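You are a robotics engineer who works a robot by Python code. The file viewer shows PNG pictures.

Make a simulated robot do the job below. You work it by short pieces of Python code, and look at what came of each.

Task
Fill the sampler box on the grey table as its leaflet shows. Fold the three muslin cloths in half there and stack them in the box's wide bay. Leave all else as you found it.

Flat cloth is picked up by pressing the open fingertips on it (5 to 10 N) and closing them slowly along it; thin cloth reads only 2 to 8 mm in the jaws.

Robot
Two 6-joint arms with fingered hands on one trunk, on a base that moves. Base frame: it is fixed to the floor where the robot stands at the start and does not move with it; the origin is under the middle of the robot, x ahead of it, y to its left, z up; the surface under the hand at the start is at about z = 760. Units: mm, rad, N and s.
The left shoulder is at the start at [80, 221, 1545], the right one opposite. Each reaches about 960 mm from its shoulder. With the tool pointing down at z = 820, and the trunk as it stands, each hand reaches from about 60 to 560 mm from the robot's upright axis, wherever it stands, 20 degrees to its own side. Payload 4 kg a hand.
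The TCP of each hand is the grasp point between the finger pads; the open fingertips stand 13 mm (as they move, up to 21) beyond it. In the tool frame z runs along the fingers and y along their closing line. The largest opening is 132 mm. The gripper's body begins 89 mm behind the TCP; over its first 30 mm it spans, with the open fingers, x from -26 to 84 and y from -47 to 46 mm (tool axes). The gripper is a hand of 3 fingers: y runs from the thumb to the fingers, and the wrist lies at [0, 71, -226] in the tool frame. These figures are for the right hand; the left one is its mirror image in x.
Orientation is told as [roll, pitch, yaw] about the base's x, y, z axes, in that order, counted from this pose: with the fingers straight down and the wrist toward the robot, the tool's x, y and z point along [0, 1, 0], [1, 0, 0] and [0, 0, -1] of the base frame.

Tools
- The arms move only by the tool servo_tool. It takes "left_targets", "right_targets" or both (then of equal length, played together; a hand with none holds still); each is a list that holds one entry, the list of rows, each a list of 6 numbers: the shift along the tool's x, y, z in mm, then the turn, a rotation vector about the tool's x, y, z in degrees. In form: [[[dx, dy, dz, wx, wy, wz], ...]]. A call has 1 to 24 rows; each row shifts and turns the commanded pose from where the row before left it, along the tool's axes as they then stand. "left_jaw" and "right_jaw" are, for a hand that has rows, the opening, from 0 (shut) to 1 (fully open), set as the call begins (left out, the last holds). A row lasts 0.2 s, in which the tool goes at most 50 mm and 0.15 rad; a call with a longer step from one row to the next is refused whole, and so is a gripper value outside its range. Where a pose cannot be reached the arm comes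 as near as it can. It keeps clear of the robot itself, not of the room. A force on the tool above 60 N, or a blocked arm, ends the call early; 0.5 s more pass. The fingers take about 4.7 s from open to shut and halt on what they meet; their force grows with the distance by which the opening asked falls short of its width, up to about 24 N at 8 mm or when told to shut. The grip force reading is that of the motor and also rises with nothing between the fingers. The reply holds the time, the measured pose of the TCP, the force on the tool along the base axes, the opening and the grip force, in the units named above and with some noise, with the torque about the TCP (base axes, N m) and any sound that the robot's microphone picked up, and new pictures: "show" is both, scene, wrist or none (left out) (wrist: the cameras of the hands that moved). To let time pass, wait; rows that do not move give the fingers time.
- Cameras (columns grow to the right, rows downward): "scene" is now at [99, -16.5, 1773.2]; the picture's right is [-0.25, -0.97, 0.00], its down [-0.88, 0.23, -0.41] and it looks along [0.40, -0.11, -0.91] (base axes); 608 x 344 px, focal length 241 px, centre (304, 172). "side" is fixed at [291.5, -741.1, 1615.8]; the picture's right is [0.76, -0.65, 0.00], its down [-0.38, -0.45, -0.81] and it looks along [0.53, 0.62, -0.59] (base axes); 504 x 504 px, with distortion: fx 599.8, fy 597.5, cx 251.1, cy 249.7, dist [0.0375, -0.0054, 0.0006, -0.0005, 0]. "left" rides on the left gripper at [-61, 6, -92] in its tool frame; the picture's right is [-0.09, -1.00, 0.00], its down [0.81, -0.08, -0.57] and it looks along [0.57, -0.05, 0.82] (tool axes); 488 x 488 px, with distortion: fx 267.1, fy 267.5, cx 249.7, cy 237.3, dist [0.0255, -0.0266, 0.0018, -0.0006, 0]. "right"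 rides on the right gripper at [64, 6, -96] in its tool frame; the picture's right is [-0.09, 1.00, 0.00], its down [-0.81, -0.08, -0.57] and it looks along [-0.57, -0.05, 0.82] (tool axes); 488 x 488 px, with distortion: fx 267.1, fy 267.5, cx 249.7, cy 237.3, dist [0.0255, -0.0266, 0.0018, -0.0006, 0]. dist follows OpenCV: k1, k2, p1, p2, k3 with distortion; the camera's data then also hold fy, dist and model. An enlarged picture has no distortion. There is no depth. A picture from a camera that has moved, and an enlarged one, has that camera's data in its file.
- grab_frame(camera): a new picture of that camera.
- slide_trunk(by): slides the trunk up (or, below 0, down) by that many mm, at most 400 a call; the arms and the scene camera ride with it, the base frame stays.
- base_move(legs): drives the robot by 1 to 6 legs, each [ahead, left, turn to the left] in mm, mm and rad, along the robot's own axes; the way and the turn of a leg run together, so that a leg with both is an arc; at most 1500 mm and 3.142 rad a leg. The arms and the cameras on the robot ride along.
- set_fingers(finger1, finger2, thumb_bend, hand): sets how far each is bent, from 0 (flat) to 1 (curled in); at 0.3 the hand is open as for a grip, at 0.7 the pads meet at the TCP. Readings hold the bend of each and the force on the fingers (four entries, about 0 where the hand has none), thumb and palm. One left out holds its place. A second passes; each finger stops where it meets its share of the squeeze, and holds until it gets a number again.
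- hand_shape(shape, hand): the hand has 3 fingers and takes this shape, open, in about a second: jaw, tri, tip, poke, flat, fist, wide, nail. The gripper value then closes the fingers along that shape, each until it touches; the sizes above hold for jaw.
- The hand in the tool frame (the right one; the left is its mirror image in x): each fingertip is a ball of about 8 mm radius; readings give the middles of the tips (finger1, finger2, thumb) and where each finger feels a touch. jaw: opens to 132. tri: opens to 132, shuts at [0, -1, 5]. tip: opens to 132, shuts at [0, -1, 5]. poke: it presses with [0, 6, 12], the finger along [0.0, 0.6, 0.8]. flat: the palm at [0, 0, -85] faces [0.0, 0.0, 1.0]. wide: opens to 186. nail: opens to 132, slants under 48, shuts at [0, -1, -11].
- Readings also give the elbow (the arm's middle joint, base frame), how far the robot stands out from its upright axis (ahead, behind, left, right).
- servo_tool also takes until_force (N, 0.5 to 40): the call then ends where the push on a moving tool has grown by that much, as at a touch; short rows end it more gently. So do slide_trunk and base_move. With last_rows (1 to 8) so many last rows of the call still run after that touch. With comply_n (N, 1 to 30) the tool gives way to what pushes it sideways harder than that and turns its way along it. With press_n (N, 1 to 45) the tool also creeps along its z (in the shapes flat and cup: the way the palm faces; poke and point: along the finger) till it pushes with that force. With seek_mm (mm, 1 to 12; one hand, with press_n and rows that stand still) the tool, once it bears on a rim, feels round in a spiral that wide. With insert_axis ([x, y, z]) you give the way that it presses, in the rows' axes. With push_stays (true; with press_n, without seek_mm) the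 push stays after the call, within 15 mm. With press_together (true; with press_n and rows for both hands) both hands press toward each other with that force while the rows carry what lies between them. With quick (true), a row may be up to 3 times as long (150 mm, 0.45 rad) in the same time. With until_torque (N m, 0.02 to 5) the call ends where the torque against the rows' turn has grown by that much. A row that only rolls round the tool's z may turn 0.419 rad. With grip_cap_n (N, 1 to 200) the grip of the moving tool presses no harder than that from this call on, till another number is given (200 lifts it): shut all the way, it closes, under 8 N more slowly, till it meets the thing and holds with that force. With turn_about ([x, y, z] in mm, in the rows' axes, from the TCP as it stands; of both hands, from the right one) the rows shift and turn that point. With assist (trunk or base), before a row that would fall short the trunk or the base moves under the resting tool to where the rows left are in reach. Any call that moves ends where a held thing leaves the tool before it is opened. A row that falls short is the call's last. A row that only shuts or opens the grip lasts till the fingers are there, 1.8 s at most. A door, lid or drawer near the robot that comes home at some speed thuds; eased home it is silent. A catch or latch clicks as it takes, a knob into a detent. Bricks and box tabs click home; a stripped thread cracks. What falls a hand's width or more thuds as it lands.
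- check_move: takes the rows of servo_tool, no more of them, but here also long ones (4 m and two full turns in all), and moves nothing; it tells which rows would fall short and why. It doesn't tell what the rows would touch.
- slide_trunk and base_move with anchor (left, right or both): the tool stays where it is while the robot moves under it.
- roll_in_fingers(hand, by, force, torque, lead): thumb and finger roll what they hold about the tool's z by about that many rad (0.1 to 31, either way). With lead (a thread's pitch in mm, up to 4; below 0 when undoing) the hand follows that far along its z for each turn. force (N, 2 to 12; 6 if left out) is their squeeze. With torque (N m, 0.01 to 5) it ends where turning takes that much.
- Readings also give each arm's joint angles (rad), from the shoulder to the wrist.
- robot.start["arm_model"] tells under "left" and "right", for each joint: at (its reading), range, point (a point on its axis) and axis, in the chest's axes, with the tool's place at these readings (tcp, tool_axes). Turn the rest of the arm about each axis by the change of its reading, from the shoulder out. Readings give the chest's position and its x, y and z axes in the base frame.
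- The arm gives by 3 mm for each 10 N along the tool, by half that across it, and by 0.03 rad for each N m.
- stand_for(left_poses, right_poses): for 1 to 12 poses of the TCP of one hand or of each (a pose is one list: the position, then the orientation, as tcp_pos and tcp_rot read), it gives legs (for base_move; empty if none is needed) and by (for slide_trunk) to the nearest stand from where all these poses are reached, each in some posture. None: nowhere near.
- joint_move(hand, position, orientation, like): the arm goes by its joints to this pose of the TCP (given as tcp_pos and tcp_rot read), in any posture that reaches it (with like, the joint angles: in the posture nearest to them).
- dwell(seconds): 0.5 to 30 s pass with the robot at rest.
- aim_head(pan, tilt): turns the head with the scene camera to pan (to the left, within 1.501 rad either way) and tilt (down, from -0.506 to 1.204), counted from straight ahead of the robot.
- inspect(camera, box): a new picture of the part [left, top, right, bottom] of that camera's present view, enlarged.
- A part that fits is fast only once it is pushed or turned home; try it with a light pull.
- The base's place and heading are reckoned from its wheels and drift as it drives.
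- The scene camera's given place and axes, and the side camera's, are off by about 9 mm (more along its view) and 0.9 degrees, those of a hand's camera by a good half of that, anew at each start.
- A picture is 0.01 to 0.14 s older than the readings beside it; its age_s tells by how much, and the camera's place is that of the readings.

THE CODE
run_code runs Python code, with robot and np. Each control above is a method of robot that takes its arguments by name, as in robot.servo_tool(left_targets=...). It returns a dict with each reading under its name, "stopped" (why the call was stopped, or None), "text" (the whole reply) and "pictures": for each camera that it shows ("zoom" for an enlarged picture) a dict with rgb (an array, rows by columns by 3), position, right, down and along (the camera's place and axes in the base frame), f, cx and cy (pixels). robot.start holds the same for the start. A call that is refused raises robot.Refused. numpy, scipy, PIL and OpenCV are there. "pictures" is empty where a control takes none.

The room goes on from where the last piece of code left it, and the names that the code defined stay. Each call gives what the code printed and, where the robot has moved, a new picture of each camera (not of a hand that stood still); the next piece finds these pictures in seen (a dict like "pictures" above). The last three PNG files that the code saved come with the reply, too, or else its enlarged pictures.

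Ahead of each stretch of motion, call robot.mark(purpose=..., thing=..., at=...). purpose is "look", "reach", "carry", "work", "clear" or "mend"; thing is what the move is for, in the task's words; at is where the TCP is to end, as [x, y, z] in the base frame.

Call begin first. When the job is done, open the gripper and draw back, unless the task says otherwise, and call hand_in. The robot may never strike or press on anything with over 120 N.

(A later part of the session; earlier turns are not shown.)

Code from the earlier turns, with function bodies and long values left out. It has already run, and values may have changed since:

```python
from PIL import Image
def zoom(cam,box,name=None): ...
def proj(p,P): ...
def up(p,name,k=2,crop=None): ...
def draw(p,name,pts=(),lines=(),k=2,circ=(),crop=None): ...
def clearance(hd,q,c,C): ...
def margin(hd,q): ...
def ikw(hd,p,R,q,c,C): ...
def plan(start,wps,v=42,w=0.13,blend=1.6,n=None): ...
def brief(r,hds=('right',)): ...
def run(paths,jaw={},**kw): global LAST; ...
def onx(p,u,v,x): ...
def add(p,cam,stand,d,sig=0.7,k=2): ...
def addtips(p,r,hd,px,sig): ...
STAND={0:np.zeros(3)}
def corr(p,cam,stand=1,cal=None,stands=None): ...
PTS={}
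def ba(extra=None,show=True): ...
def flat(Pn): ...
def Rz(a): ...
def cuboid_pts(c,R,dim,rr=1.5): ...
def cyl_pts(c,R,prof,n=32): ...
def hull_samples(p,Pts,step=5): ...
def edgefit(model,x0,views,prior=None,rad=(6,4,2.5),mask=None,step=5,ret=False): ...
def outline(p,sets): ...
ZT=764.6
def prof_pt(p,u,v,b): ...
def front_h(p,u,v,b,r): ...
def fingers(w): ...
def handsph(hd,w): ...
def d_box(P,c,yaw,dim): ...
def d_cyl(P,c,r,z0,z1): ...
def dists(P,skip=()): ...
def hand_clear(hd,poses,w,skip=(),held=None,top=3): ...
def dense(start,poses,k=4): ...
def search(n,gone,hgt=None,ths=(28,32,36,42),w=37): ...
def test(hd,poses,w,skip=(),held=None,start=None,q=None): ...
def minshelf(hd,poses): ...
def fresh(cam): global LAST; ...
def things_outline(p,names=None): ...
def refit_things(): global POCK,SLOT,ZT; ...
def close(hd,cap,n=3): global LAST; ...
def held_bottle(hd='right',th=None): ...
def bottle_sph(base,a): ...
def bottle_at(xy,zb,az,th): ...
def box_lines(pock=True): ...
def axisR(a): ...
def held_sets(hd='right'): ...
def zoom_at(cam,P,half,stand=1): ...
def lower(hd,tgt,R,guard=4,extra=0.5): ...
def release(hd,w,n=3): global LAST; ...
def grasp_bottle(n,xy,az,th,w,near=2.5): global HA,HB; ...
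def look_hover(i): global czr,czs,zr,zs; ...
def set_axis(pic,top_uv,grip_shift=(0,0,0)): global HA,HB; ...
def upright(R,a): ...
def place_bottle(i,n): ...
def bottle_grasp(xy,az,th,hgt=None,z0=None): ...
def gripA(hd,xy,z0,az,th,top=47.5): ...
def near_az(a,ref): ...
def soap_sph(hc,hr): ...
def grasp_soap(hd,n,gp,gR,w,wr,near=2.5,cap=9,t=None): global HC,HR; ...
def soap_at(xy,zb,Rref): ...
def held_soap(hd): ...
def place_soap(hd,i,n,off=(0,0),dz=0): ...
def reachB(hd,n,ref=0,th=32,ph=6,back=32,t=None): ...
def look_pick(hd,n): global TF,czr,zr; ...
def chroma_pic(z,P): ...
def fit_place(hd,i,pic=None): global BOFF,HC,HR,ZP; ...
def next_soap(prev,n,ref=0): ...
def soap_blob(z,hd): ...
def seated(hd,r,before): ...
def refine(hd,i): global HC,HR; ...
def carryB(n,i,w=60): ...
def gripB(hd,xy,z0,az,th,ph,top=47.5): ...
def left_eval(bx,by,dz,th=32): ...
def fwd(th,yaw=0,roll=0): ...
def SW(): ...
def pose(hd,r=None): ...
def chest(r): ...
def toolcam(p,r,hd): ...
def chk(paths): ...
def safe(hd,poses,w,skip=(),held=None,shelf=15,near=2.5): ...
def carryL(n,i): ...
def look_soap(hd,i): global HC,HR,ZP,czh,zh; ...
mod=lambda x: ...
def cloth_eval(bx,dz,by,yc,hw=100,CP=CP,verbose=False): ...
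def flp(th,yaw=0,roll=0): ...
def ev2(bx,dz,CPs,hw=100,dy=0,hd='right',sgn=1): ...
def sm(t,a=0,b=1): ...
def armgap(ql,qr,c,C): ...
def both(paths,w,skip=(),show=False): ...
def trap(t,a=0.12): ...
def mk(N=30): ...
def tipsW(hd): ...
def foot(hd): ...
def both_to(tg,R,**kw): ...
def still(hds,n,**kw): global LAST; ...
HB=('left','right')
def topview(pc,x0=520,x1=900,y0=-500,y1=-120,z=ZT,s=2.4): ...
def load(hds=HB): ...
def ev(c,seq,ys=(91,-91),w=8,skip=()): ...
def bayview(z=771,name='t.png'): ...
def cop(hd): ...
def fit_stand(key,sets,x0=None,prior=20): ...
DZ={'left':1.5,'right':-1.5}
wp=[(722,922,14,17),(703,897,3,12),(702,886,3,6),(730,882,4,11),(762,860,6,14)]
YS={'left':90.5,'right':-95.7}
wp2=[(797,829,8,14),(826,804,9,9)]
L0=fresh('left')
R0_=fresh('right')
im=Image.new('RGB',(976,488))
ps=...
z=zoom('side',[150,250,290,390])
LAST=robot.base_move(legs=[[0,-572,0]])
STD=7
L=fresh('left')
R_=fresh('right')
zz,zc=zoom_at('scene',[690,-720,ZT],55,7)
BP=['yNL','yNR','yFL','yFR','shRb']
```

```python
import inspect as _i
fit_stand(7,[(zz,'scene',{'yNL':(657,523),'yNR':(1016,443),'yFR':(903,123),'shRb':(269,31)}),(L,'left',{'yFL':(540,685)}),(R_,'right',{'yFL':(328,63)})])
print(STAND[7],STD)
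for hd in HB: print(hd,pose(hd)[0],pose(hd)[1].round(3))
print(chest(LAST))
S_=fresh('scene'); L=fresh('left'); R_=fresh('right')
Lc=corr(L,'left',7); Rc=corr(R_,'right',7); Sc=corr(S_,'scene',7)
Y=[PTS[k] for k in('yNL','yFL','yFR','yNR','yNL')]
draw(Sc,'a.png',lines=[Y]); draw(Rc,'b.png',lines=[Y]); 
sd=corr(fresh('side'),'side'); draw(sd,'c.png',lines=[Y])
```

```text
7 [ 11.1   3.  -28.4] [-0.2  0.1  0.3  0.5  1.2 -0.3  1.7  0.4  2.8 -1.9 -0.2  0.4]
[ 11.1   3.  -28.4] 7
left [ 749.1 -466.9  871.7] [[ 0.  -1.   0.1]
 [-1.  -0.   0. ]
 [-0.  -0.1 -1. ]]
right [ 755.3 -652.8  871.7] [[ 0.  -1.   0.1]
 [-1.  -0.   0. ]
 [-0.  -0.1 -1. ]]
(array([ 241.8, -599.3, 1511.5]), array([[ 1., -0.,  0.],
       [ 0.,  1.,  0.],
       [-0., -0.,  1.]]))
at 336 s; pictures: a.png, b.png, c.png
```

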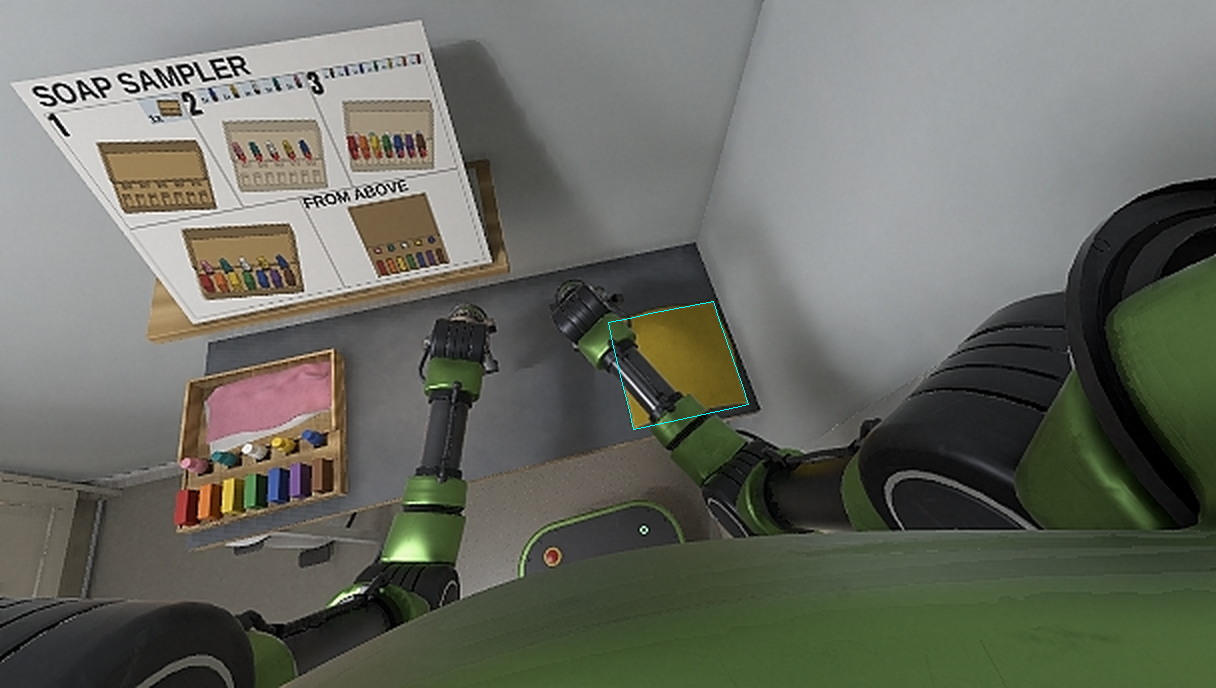

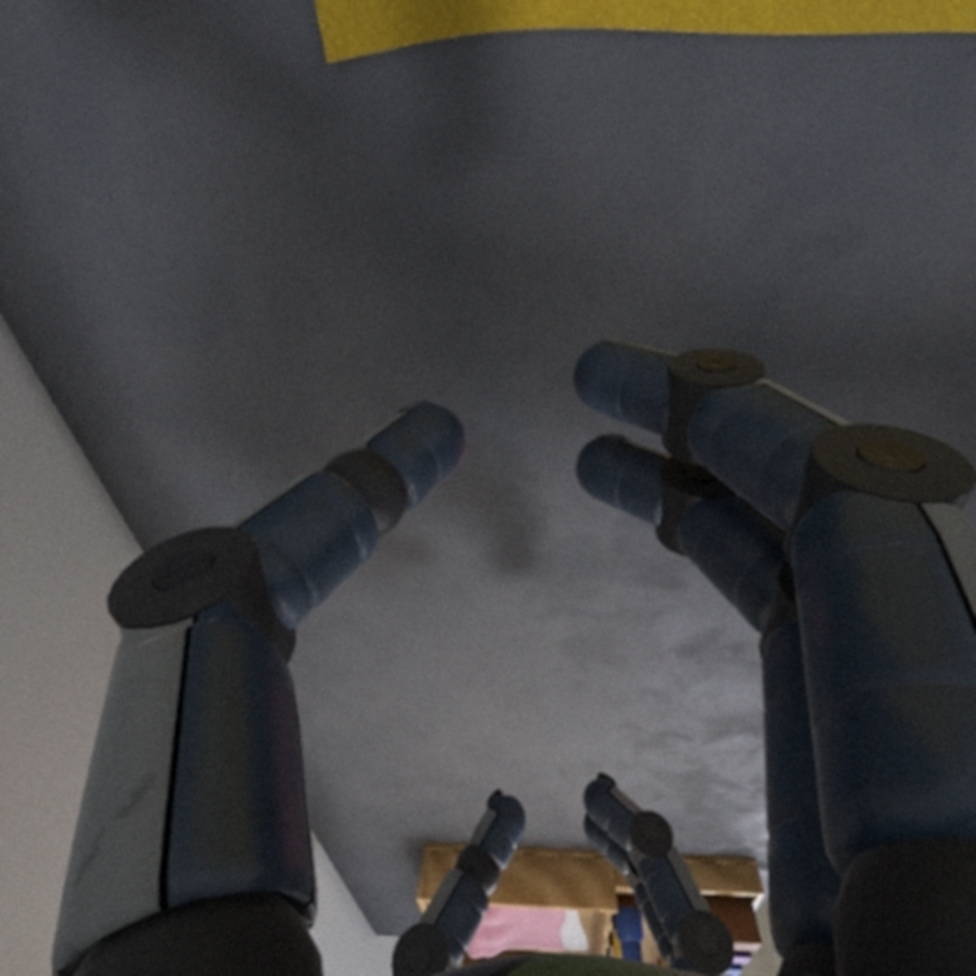

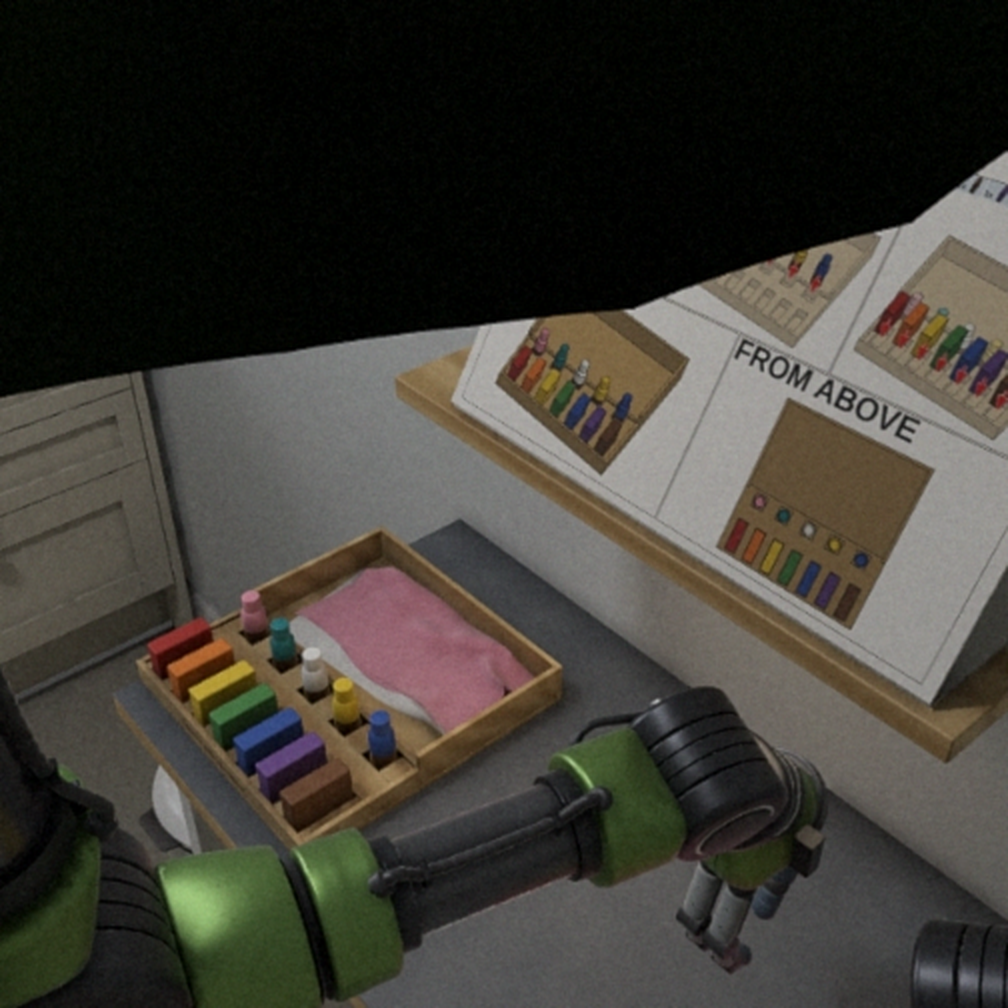

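```python
c,C=chest(LAST)
for d in (80,110,140,170,200,240):
    ql=np.array(LAST['left_joint angles'],float); qr=np.array(LAST['right_joint angles'],float)
    ql,el=ikw('left',np.array([693,-756+d,775.]),flp(-0.4),ql,c,C); qr,er=ikw('right',np.array([689,-943+d,775.]),flp(-0.5),qr,c,C)
    print(d,round(el,1),round(er,1),margin('left',ql),margin('right',qr),round(armgap(ql,qr,c,C)),clearance('right',qr,c,C))
print({k:LAST[k] for k in LAST if 'elbow' in k or 'stand' in k})
```

```text
80 0.0 0.0 (np.float64(0.9387025206409635), 3) (np.float64(-0.39218374334933026), 6) 71 {'shelf': 291, 'leaf': 318, 'wall': 242, 'wallR': 40}
110 0.0 0.0 (np.float64(0.9221511635749349), 6) (np.float64(-0.22279837690612148), 6) 71 {'shelf': 265, 'leaf': 293, 'wall': 242, 'wallR': 70}
140 0.0 0.0 (np.float64(0.8438664764781993), 6) (np.float64(-0.04932242085767635), 6) 71 {'shelf': 240, 'leaf': 269, 'wall': 242, 'wallR': 100}
170 0.0 0.0 (np.float64(0.7603531448267646), 6) (np.float64(0.11956103073894164), 6) 71 {'shelf': 217, 'leaf': 246, 'wall': 242, 'wallR': 102}
200 0.0 0.0 (np.float64(0.668737262364075), 6) (np.float64(0.2766522874975421), 6) 71 {'shelf': 195, 'leaf': 224, 'wall': 242, 'wallR': 102}
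240 0.0 0.0 (np.float64(0.5291283583242645), 6) (np.float64(0.46089020976275963), 6) 71 {'shelf': 168, 'leaf': 197, 'wall': 242, 'wallR': 105}
{'left_elbow': [334.0, -378.0, 1135.0], 'right_elbow': [372.0, -796.0, 1137.0], 'stands out': [580.0, 290.0, 310.0, 310.0]}
at 336 s; pictures: none, as the robot has not moved
```

```python
Rr=flp(-0.5); Rl=flp(-0.4)
pr=plan(pose('right'),[((705,-748,815),flp(0.5),24),((692,-760,ZT+19),Rr,14)],n=11)
pl=plan(pose('left'),[((696,-395,815),Rl,20)],n=11)
P1={'left':pl,'right':pr}
both(P1,80,skip=('table',))
print([np.round(p[0]).tolist() for p in pr])
# the drag and the way back
c,C=chest(LAST)
ql=np.array(LAST['left_joint angles'],float); qr=np.array(LAST['right_joint angles'],float)
ql,el=ikw('left',np.array([696,-395,815.]),Rl,ql,c,C); qr,er=ikw('right',np.array([692,-555,775.]),Rr,qr,c,C)
print(el,er,margin('left',ql),margin('right',qr),armgap(ql,qr,c,C),clearance('left',ql,c,C))
```

```text
rows 11 ikerr 0.0 margin -0.05 dq 0.04 armgap 76 {'shelf': 39, 'leaf': 52, 'wall': 186, 'wallR': 101}
   left step 12.5 0.4 [('wall', 165.6), ('box R', 195.8), ('box low', 204.5)]
   right step 20.6 0.6 [('wall', 160.2), ('box R', 492.2), ('box low', 493.1)]
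   CHECK: left hand would fall short: row 11 (row 11: joint 6 at its end (1 is at the shoulder); short by 4.0 mm and 0.017 rad; the last pose is in reach with the trunk moved by 50.0 mm; with assist the robot looks for a place from which the rows are in reach)
left fingertips at the last pose, as now bent (base frame): [[676.0, -368.0, 810.0], [677.0, -392.0, 810.0], [717.0, -379.0, 811.0]]
right fingertips at the last pose, as now bent (base frame): [[683.0, -757.0, 774.0], [682.0, -733.0, 775.0], [723.0, -744.0, 776.0]]
   check_move False
[[753.0, -657.0, 869.0], [746.0, -670.0, 861.0], [738.0, -686.0, 852.0], [729.0, -702.0, 842.0], [721.0, -718.0, 833.0], [712.0, -735.0, 823.0], [705.0, -747.0, 813.0], [700.0, -752.0, 802.0], [696.0, -756.0, 792.0], [693.0, -759.0, 783.0], [692.0, -760.0, 780.0]]
0.0011337267953538263 0.04643108583707729 (np.float64(-0.055091300401953536), 6) (np.float64(0.9226299365417123), 6) 49.087578436458614 {'shelf': 92, 'leaf': 112, 'wall': 235, 'wallR': 542}
at 336 s; pictures: scene, side
```

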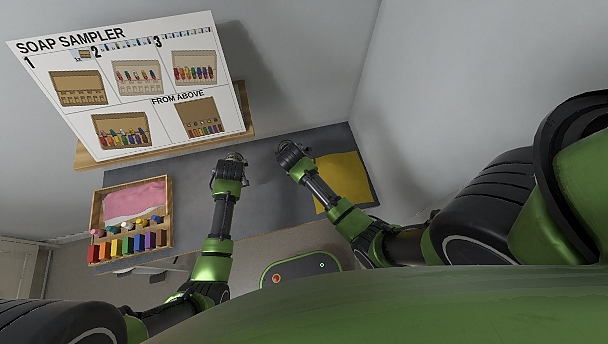

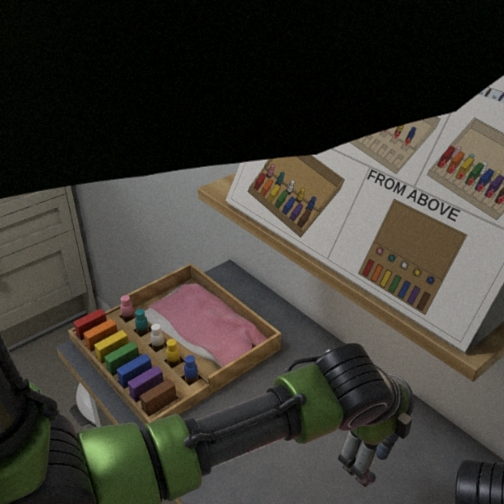

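```python
for y in (-420,-405):
  for yw in (-10,0,10):
    ql=np.array(LAST['left_joint angles'],float)
    ql,el=ikw('left',np.array([696,y,815.]),flp(-0.4,yw),ql,c,C); qr,er=ikw('right',np.array([692,-565,775.]),Rr,qr,c,C)
    print(y,yw,round(el,1),margin('left',ql),round(armgap(ql,qr,c,C)))
```

```text
-420 -10 0.0 (np.float64(-0.25630929500262), 6) 46
-420 0 0.0 (np.float64(0.06190460890936933), 6) 35
-420 10 0.0 (np.float64(0.36149051946090927), 6) 23
-405 -10 0.0 (np.float64(-0.3264927671555724), 6) 61
-405 0 0.0 (np.float64(-0.00786948718017566), 6) 49
-405 10 0.0 (np.float64(0.2982927496516754), 6) 37
at 336 s; pictures: none, as the robot has not moved
```

```python
pl=plan(pose('left'),[((696,-400,815),flp(-0.4,7),20)],n=11)
P1={'left':pl,'right':pr}
if both(P1,80,skip=('table',)):
    robot.mark(purpose='reach',thing='yellow muslin cloth',at=[692,-760,775])
    run(P1,jaw={'left':48/132,'right':80/132})
    print(np.round(tipsW('right'),1))
    R_=fresh('right'); Rc=corr(R_,'right',7)
    draw(Rc,'a.png',lines=[Y],pts=foot('right'))
    topview(Rc,x0=540,x1=850,y0=-900,y1=-650,z=ZT+1,s=3).save('b.png')
```

```text
rows 11 ikerr 0.0 margin 0.18 dq 0.04 armgap 76 {'shelf': 39, 'leaf': 52, 'wall': 186, 'wallR': 101}
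   left step 12.2 0.8 [('wall', 165.6), ('box R', 200.9), ('box low', 209.0)]
   right step 20.6 0.6 [('wall', 160.2), ('box R', 492.2), ('box low', 493.1)]
   check_move True
t 338.2 stopped None chest [247.3, -597.9, 1511.5]
left [696.2, -384.9, 814.9] [-0.002, -0.005, -2.991] F [-0.2, 0.0, -0.1] w 47.9 g 0.1 ff [0.0, 0.0, 0.0, 0.0, 0.0, 0.1] tips [[-11.5, 31.4, 5.8], [12.6, 32.0, 4.8], [0.2, -33.6, 3.5]]
right [702.8, -744.6, 779.9] [-0.004, -0.005, -3.11] F [0.7, 0.3, -0.2] w 80.0 g 0.0 ff [0.1, 0.1, 0.1, 0.1, 0.0, 0.1] tips [[11.5, 48.4, 5.6], [-12.4, 46.6, 4.9], [0.3, -49.0, 4.3]]
  err left [ 0.1 -1.5 -0.1] [ 0.1 -0.1  0. ]
  err right [ 0.5 -1.2 -0.3] [ 0.2 -0.2  0.2]
[[ 644.1 -772.9  774.5]
 [ 645.8 -749.   775.3]
 [ 741.4 -761.4  775.4]]
at 338 s; pictures: scene, right, left, side, a.png, b.png
```

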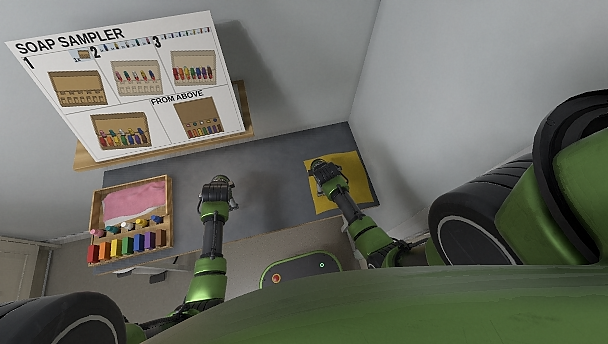

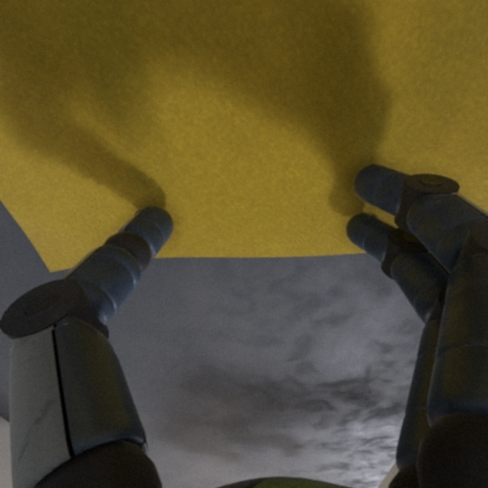

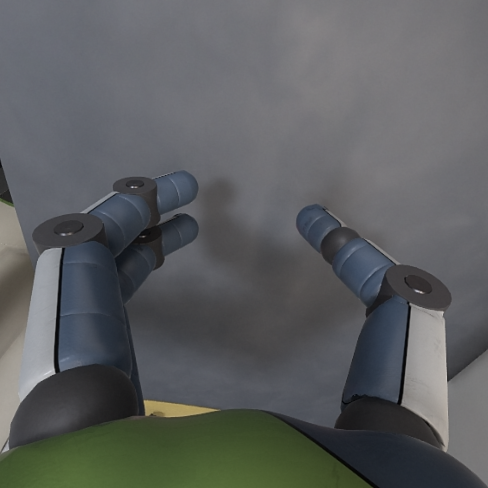

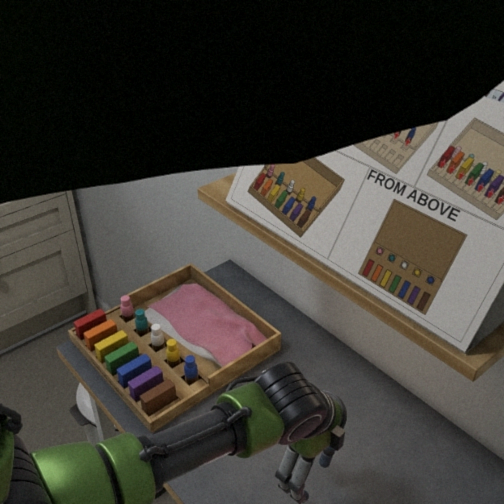

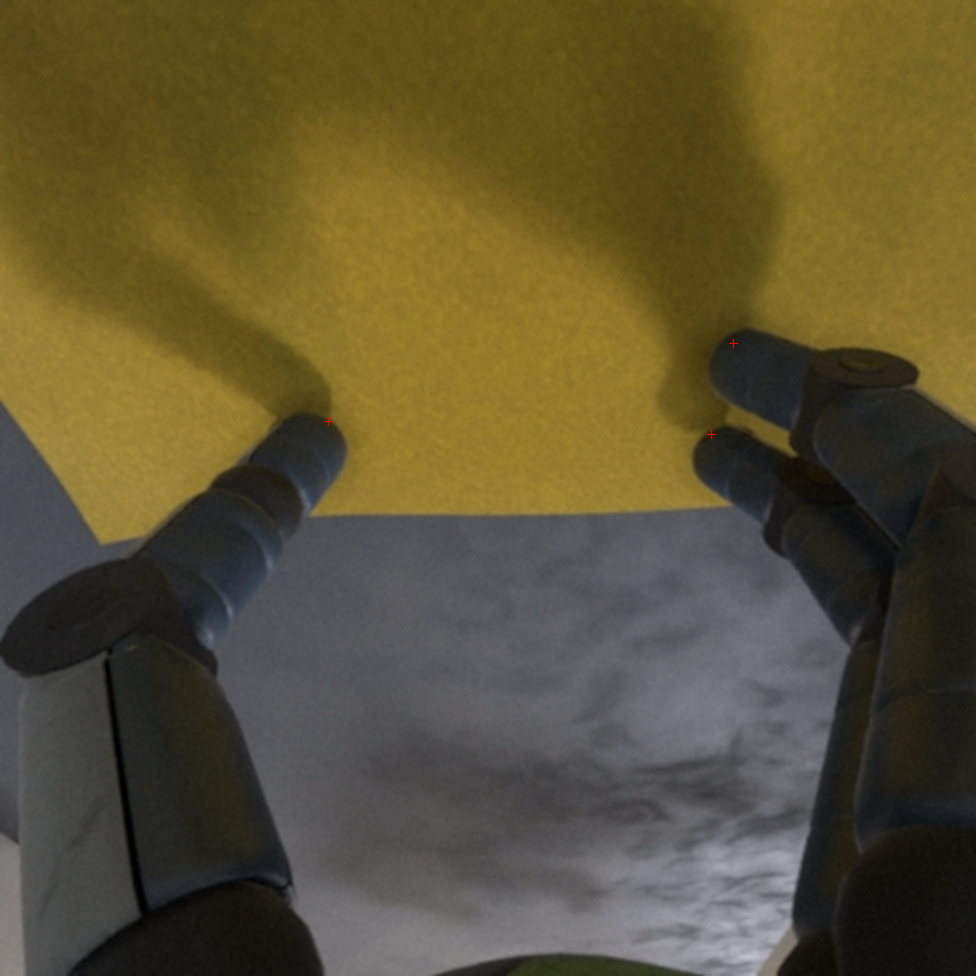

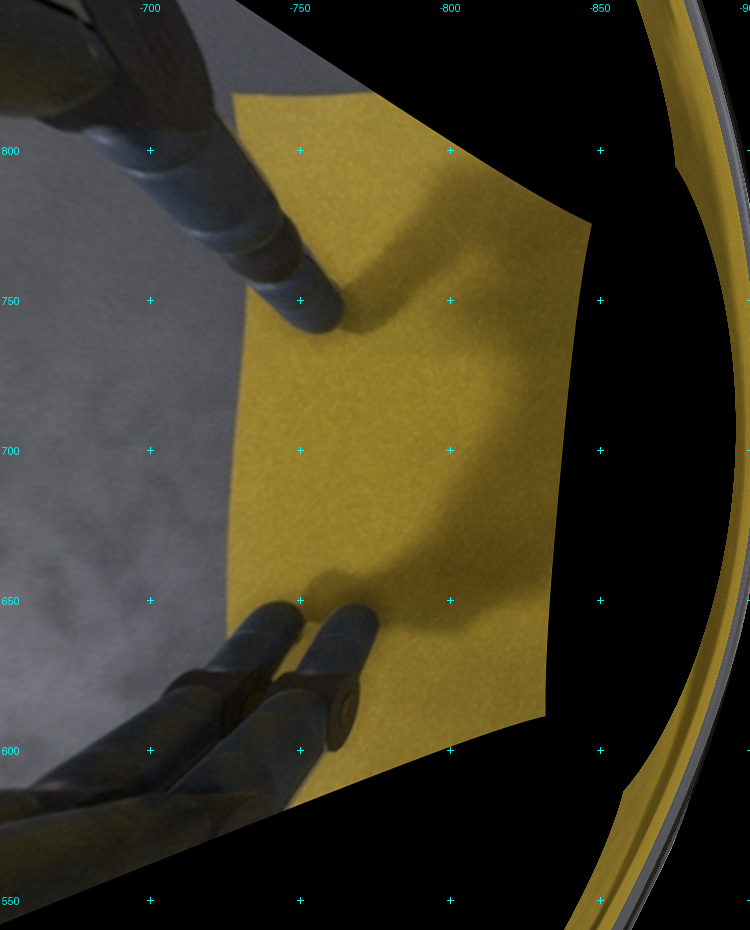

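```python
T0={hd:(np.array(LAST[hd+'_ft_force']),np.array(LAST[hd+'_wrist_torque'])) for hd in HB}
robot.mark(purpose='work',thing='yellow muslin cloth',at=[692,-565,775])
still(['right'],6,press_n=6); load(['right']); print(pose('right')[0]); print(np.round(tipsW('right'),1))
```

```text
t 339.7 stopped None chest [246.2, -597.5, 1511.6]
right [702.9, -744.5, 774.2] [-0.005, -0.005, -3.11] F [-0.6, 0.8, 6.6] w 79.2 g 0.1 ff [0.1, 0.0, 0.1, 0.0, 0.0, 0.0] tips [[11.5, 48.4, 5.6], [-11.7, 48.1, 4.6], [-0.3, -47.6, 3.6]]
  right F [-1.3  0.5  6.8] centre of push x,y [5.4 0.5] None
[ 692.6 -761.2  774.2]
[[ 644.2 -772.8  768.8]
 [ 644.4 -749.6  769.9]
 [ 740.1 -760.7  770.4]]
at 340 s; pictures: scene, right, side
```

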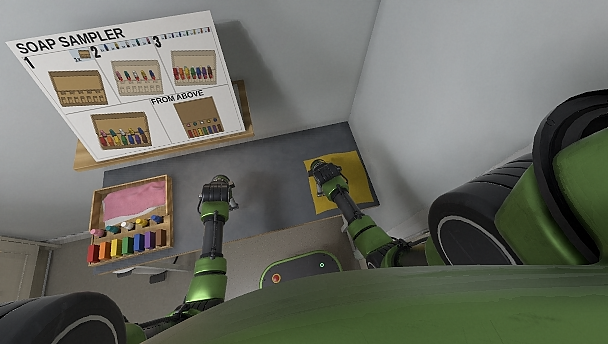

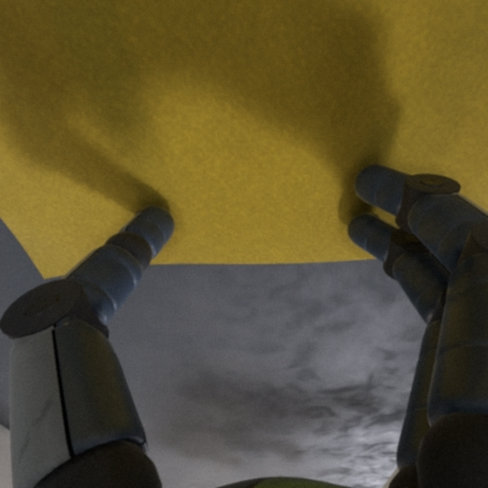

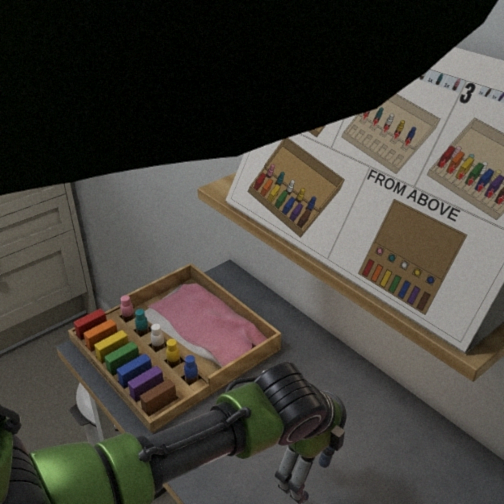

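```python
p0,R0=pose('right')
ps=plan((p0,R0),[(p0+[0,80,0],R0,12)],blend=1.2)
run({'right':ps}); load(['right'])
zz,zc=zoom_at('scene',[690,-760,ZT],45,7); draw(zc,'a.png',lines=[np.array(Y)+[0,80,0]])
```

```text
t 341.6 stopped None chest [246.5, -598.3, 1511.6]
right [701.0, -666.8, 774.1] [0.004, -0.009, -3.114] F [0.6, -5.5, 7.2] w 80.6 g 0.0 ff [0.0, 0.0, 0.0, 0.0, 0.1, 0.0] tips [[11.5, 48.4, 5.6], [-11.7, 48.1, 4.6], [0.3, -49.2, 4.5]]
  err right [ 0.3 -2.3 -0.1] [-0.5  0.2 -0.2]
  right F [-0.1 -5.8  7.4] centre of push x,y [-6.6 12.9] None
at 342 s; pictures: scene, right, side, a.png
```

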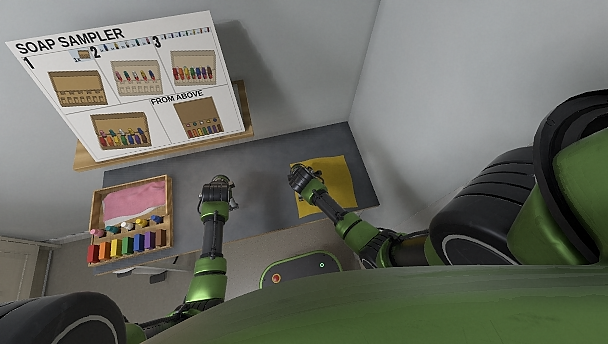

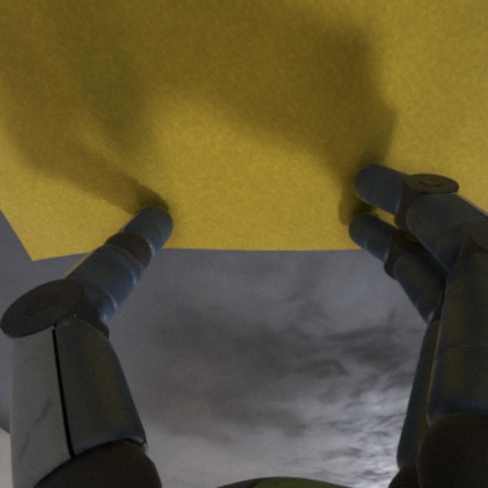

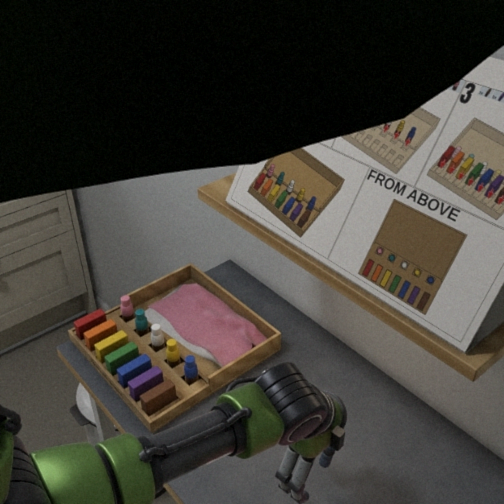

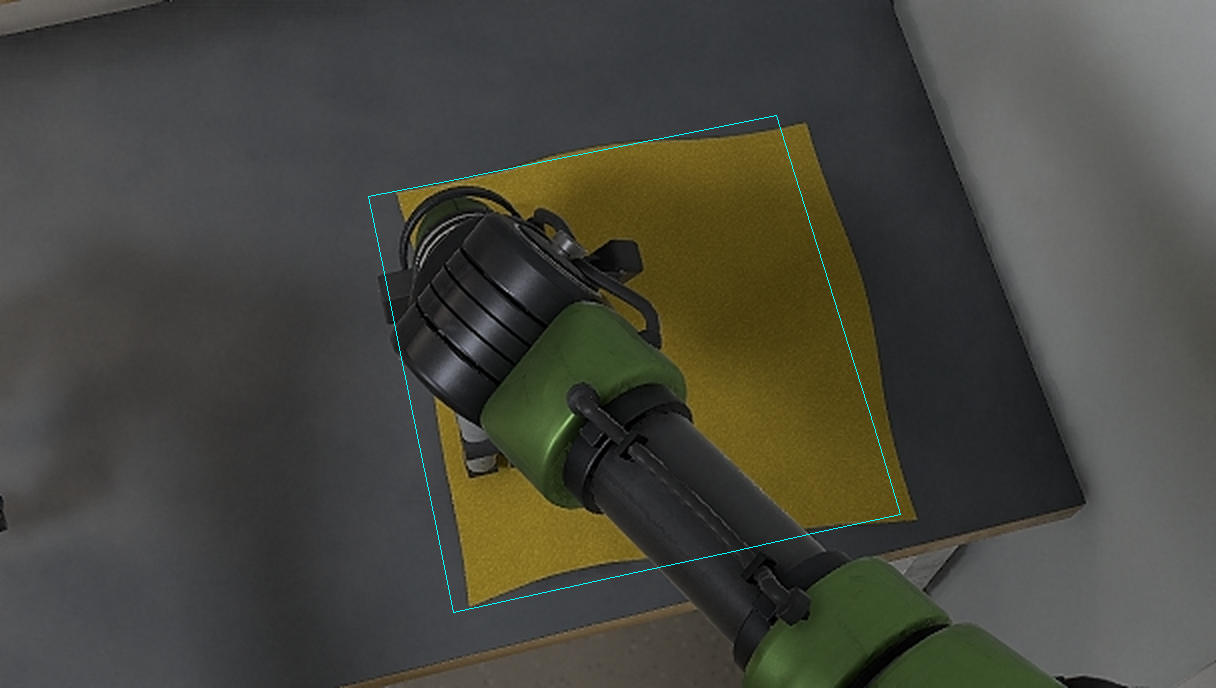

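```python
p0,R0=pose('right'); print(p0)
ps=plan((p0,R0),[(p0+[0,120,0],R0,12)],blend=1.2)
run({'right':ps}); load(['right']); print(pose('right')[0])
zz,zc=zoom_at('scene',[690,-660,ZT],50,7)
R_=fresh('right'); Rc=corr(R_,'right',7); L=fresh('left'); Lc=corr(L,'left',7)
topview(zc,x0=530,x1=860,y0=-850,y1=-480,z=ZT+1,s=2.6).save('a.png')
topview(Rc,x0=530,x1=860,y0=-850,y1=-480,z=ZT+1,s=2.6).save('b.png')
topview(Lc,x0=530,x1=860,y0=-850,y1=-480,z=ZT+1,s=2.6).save('c.png')
```

```text
[ 692.9 -683.4  774.1]
t 344.4 stopped None chest [246.7, -598.0, 1511.5]
right [697.2, -546.7, 773.9] [0.002, -0.01, -3.112] F [0.5, -5.5, 7.2] w 79.4 g 0.0 ff [0.0, 0.1, 0.0, 0.0, 0.1, 0.0] tips [[11.5, 48.4, 5.6], [-11.7, 48.1, 4.6], [0.3, -49.2, 4.5]]
  err right [-0.4  0.2 -0.2] [0.1 0.1 0.1]
  right F [-0.2 -5.8  7.4] centre of push x,y [-2.4 19.6] None
[ 692.5 -563.3  773.9]
at 344 s; pictures: scene, right, side, a.png, b.png, c.png
```

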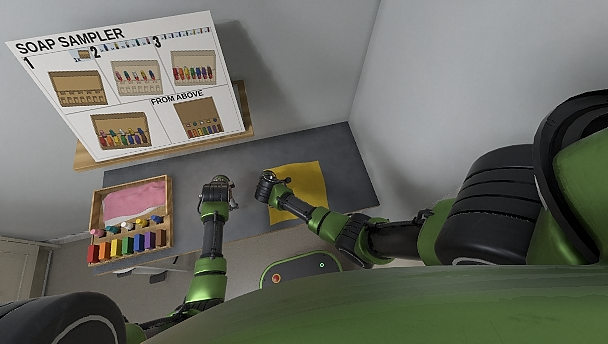

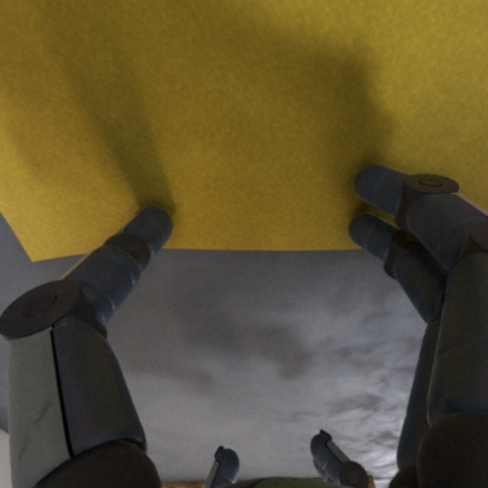

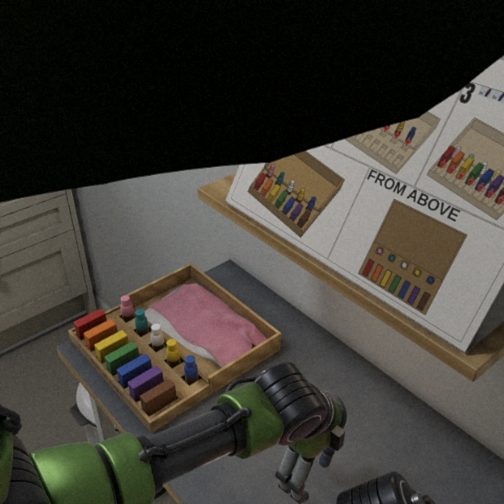

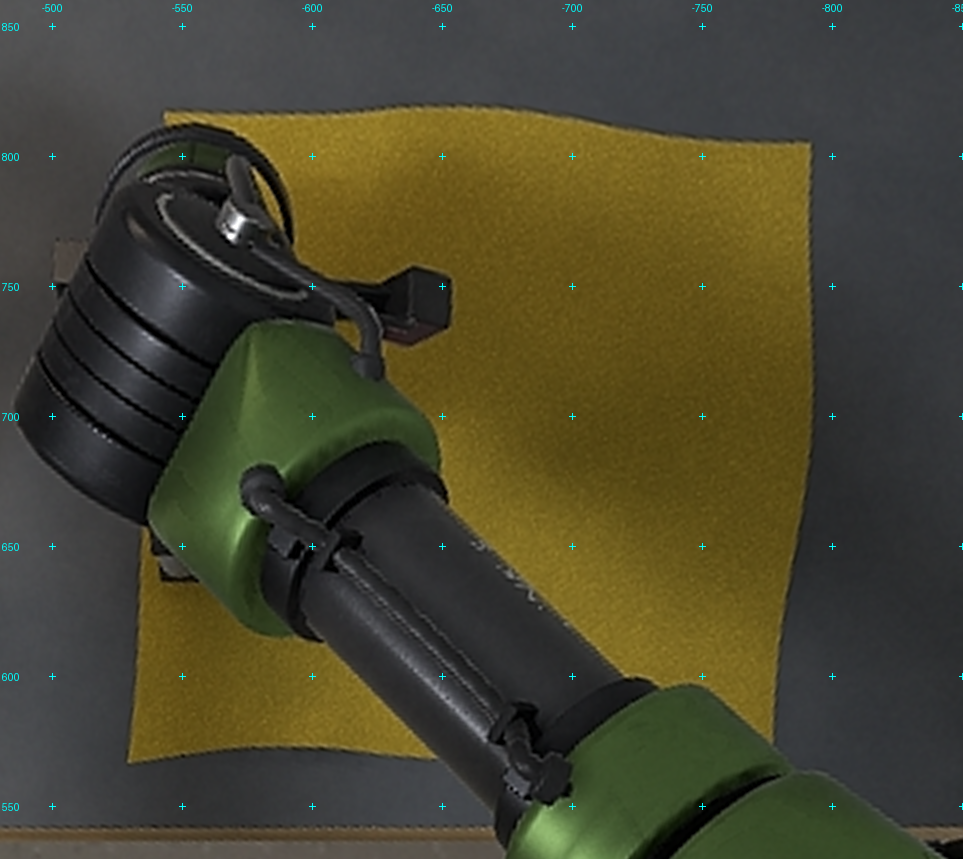

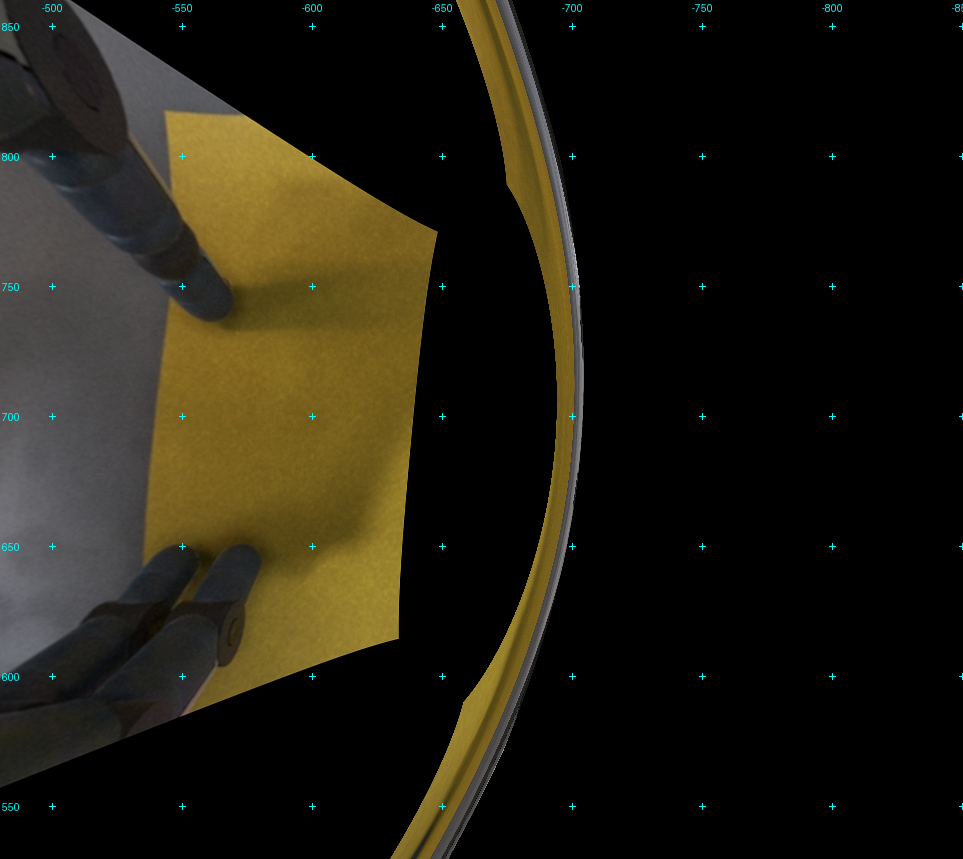

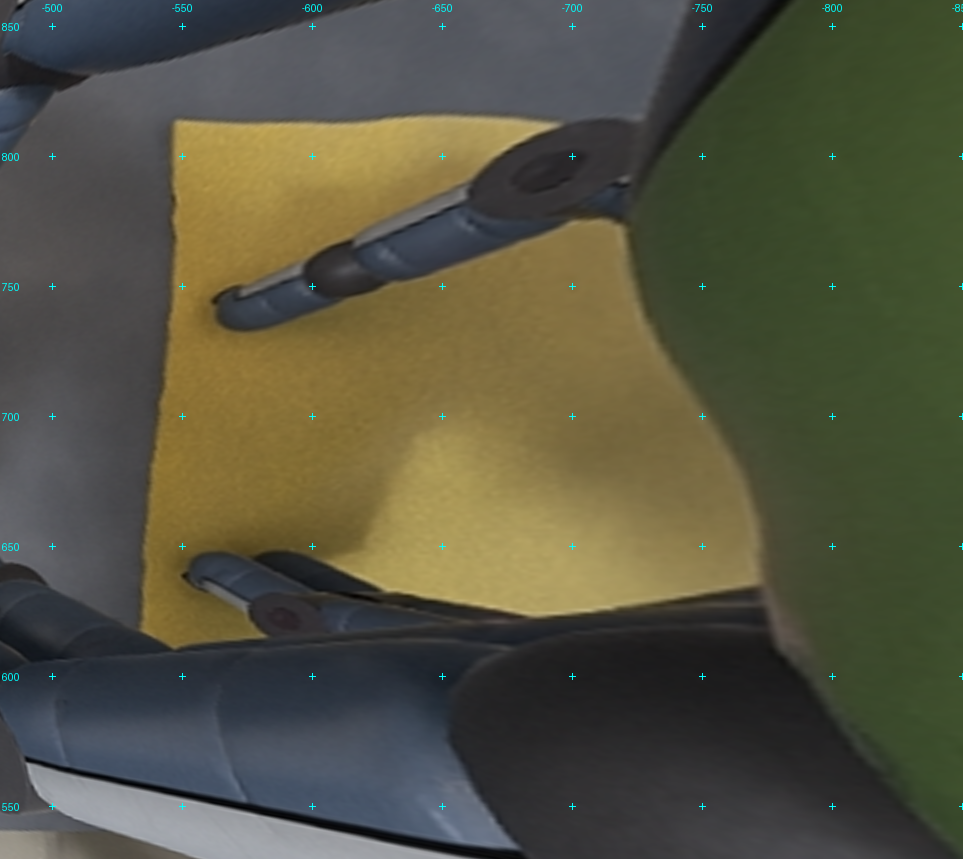

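```python
Rl=flp(-0.4,-3); Rr=flp(-0.6,-3)
p0,R0=pose('right')
pr=plan((p0,R0),[(p0+[0,-2,16],R0,10),((690,-610,808),Rr,34),((682,-745,800),Rr,34),((681,-759,ZT+19.5),Rr,14)],blend=1.2,n=12)
p1,R1=pose('left')
pl=plan((p1,R1),[(p1+[0,-1,0],R1,0.55),((693,-556,800),Rl,28),((692.5,-570,ZT+17.5),Rl,14)],blend=1.2,n=12)
P1={'left':pl,'right':pr}
print([(np.round(a[0]).tolist(),np.round(b[0]).tolist()) for a,b in zip(pl,pr)])
ok=both(P1,60,skip=('table',))
```

```text
[([696.0, -402.0, 815.0], [692.0, -564.0, 777.0]), ([696.0, -402.0, 815.0], [692.0, -565.0, 784.0]), ([696.0, -410.0, 815.0], [692.0, -575.0, 793.0]), ([695.0, -431.0, 812.0], [691.0, -600.0, 803.0]), ([695.0, -455.0, 810.0], [689.0, -627.0, 807.0]), ([694.0, -479.0, 808.0], [687.0, -655.0, 805.0]), ([694.0, -503.0, 805.0], [686.0, -683.0, 804.0]), ([694.0, -527.0, 803.0], [684.0, -711.0, 802.0]), ([693.0, -550.0, 800.0], [682.0, -737.0, 800.0]), ([693.0, -561.0, 792.0], [682.0, -750.0, 793.0]), ([693.0, -568.0, 782.0], [681.0, -757.0, 784.0]), ([692.0, -570.0, 779.0], [681.0, -759.0, 781.0])]
rows 12 ikerr 0.0 margin 0.19 dq 0.1 armgap 40 {'shelf': 93, 'leaf': 112, 'wall': 236, 'wallR': 96}
   left step 24.1 1.6 [('box R', 203.0), ('box low', 211.0), ('brown soap', 214.8)]
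   right step 28.1 1.6 [('wall', 219.6), ('box R', 378.9), ('box low', 381.1)]
   check_move True
at 344 s; pictures: scene, side
```

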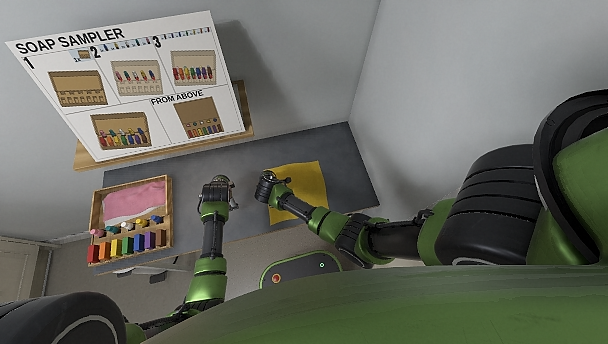

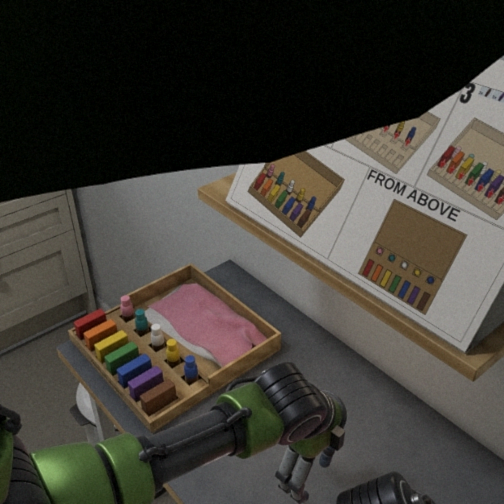

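```python
pr[0]=(pr[0][0]+[0,0,4],pr[0][1]); pr[1]=(pr[1][0]+[0,0,4],pr[1][1]); pr[2]=(pr[2][0]+[0,0,3],pr[2][1])
robot.mark(purpose='reach',thing='yellow muslin cloth',at=[681,-759,775])
run({'left':pl,'right':pr},jaw={'left':52/132,'right':52/132})
for hd in HB: print(hd,pose(hd)[0],np.round(tipsW(hd),1).tolist())
zz,zc=zoom_at('scene',[690,-660,ZT],50,7)
R_=fresh('right'); Rc=corr(R_,'right',7); L=fresh('left'); Lc=corr(L,'left',7)
topview(zc,x0=530,x1=860,y0=-850,y1=-480,z=ZT+1,s=2.6).save('a.png')
topview(Rc,x0=530,x1=860,y0=-850,y1=-480,z=ZT+1,s=2.6).save('b.png')
topview(Lc,x0=530,x1=860,y0=-850,y1=-480,z=ZT+1,s=2.6).save('c.png')
```

```text
t 347.2 stopped None chest [247.5, -598.4, 1511.5]
left [697.3, -553.5, 779.1] [0.003, -0.012, 3.117] F [-0.4, 0.3, 0.1] w 51.5 g 0.1 ff [0.1, 0.1, 0.1, 0.1, 0.1, 0.0] tips [[-12.3, 34.0, 4.7], [10.7, 34.0, 4.7], [-0.8, -34.2, 4.5]]
right [690.1, -741.0, 778.0] [-0.002, -0.01, 3.119] F [0.3, 0.4, 0.5] w 51.7 g 0.1 ff [0.0, 0.0, 0.0, 0.1, 0.0, 0.1] tips [[12.3, 33.8, 6.1], [-11.4, 34.4, 4.8], [0.8, -34.8, 3.8]]
  err left [-0.1 -0.1  0.4] [-0.2  0.3 -0. ]
  err right [-1.1  1.7 -2.7] [ 0.1 -0.   0.1]
left [ 692.4 -570.1  779.1] [[659.0, -556.0, 774.8], [657.8, -579.0, 774.8], [726.5, -571.1, 774.2]]
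right [ 679.9 -757.3  778. ] [[645.4, -767.8, 772.2], [646.0, -744.1, 773.6], [714.5, -759.9, 773.9]]
at 347 s; pictures: scene, right, left, side, a.png, b.png, c.png
```

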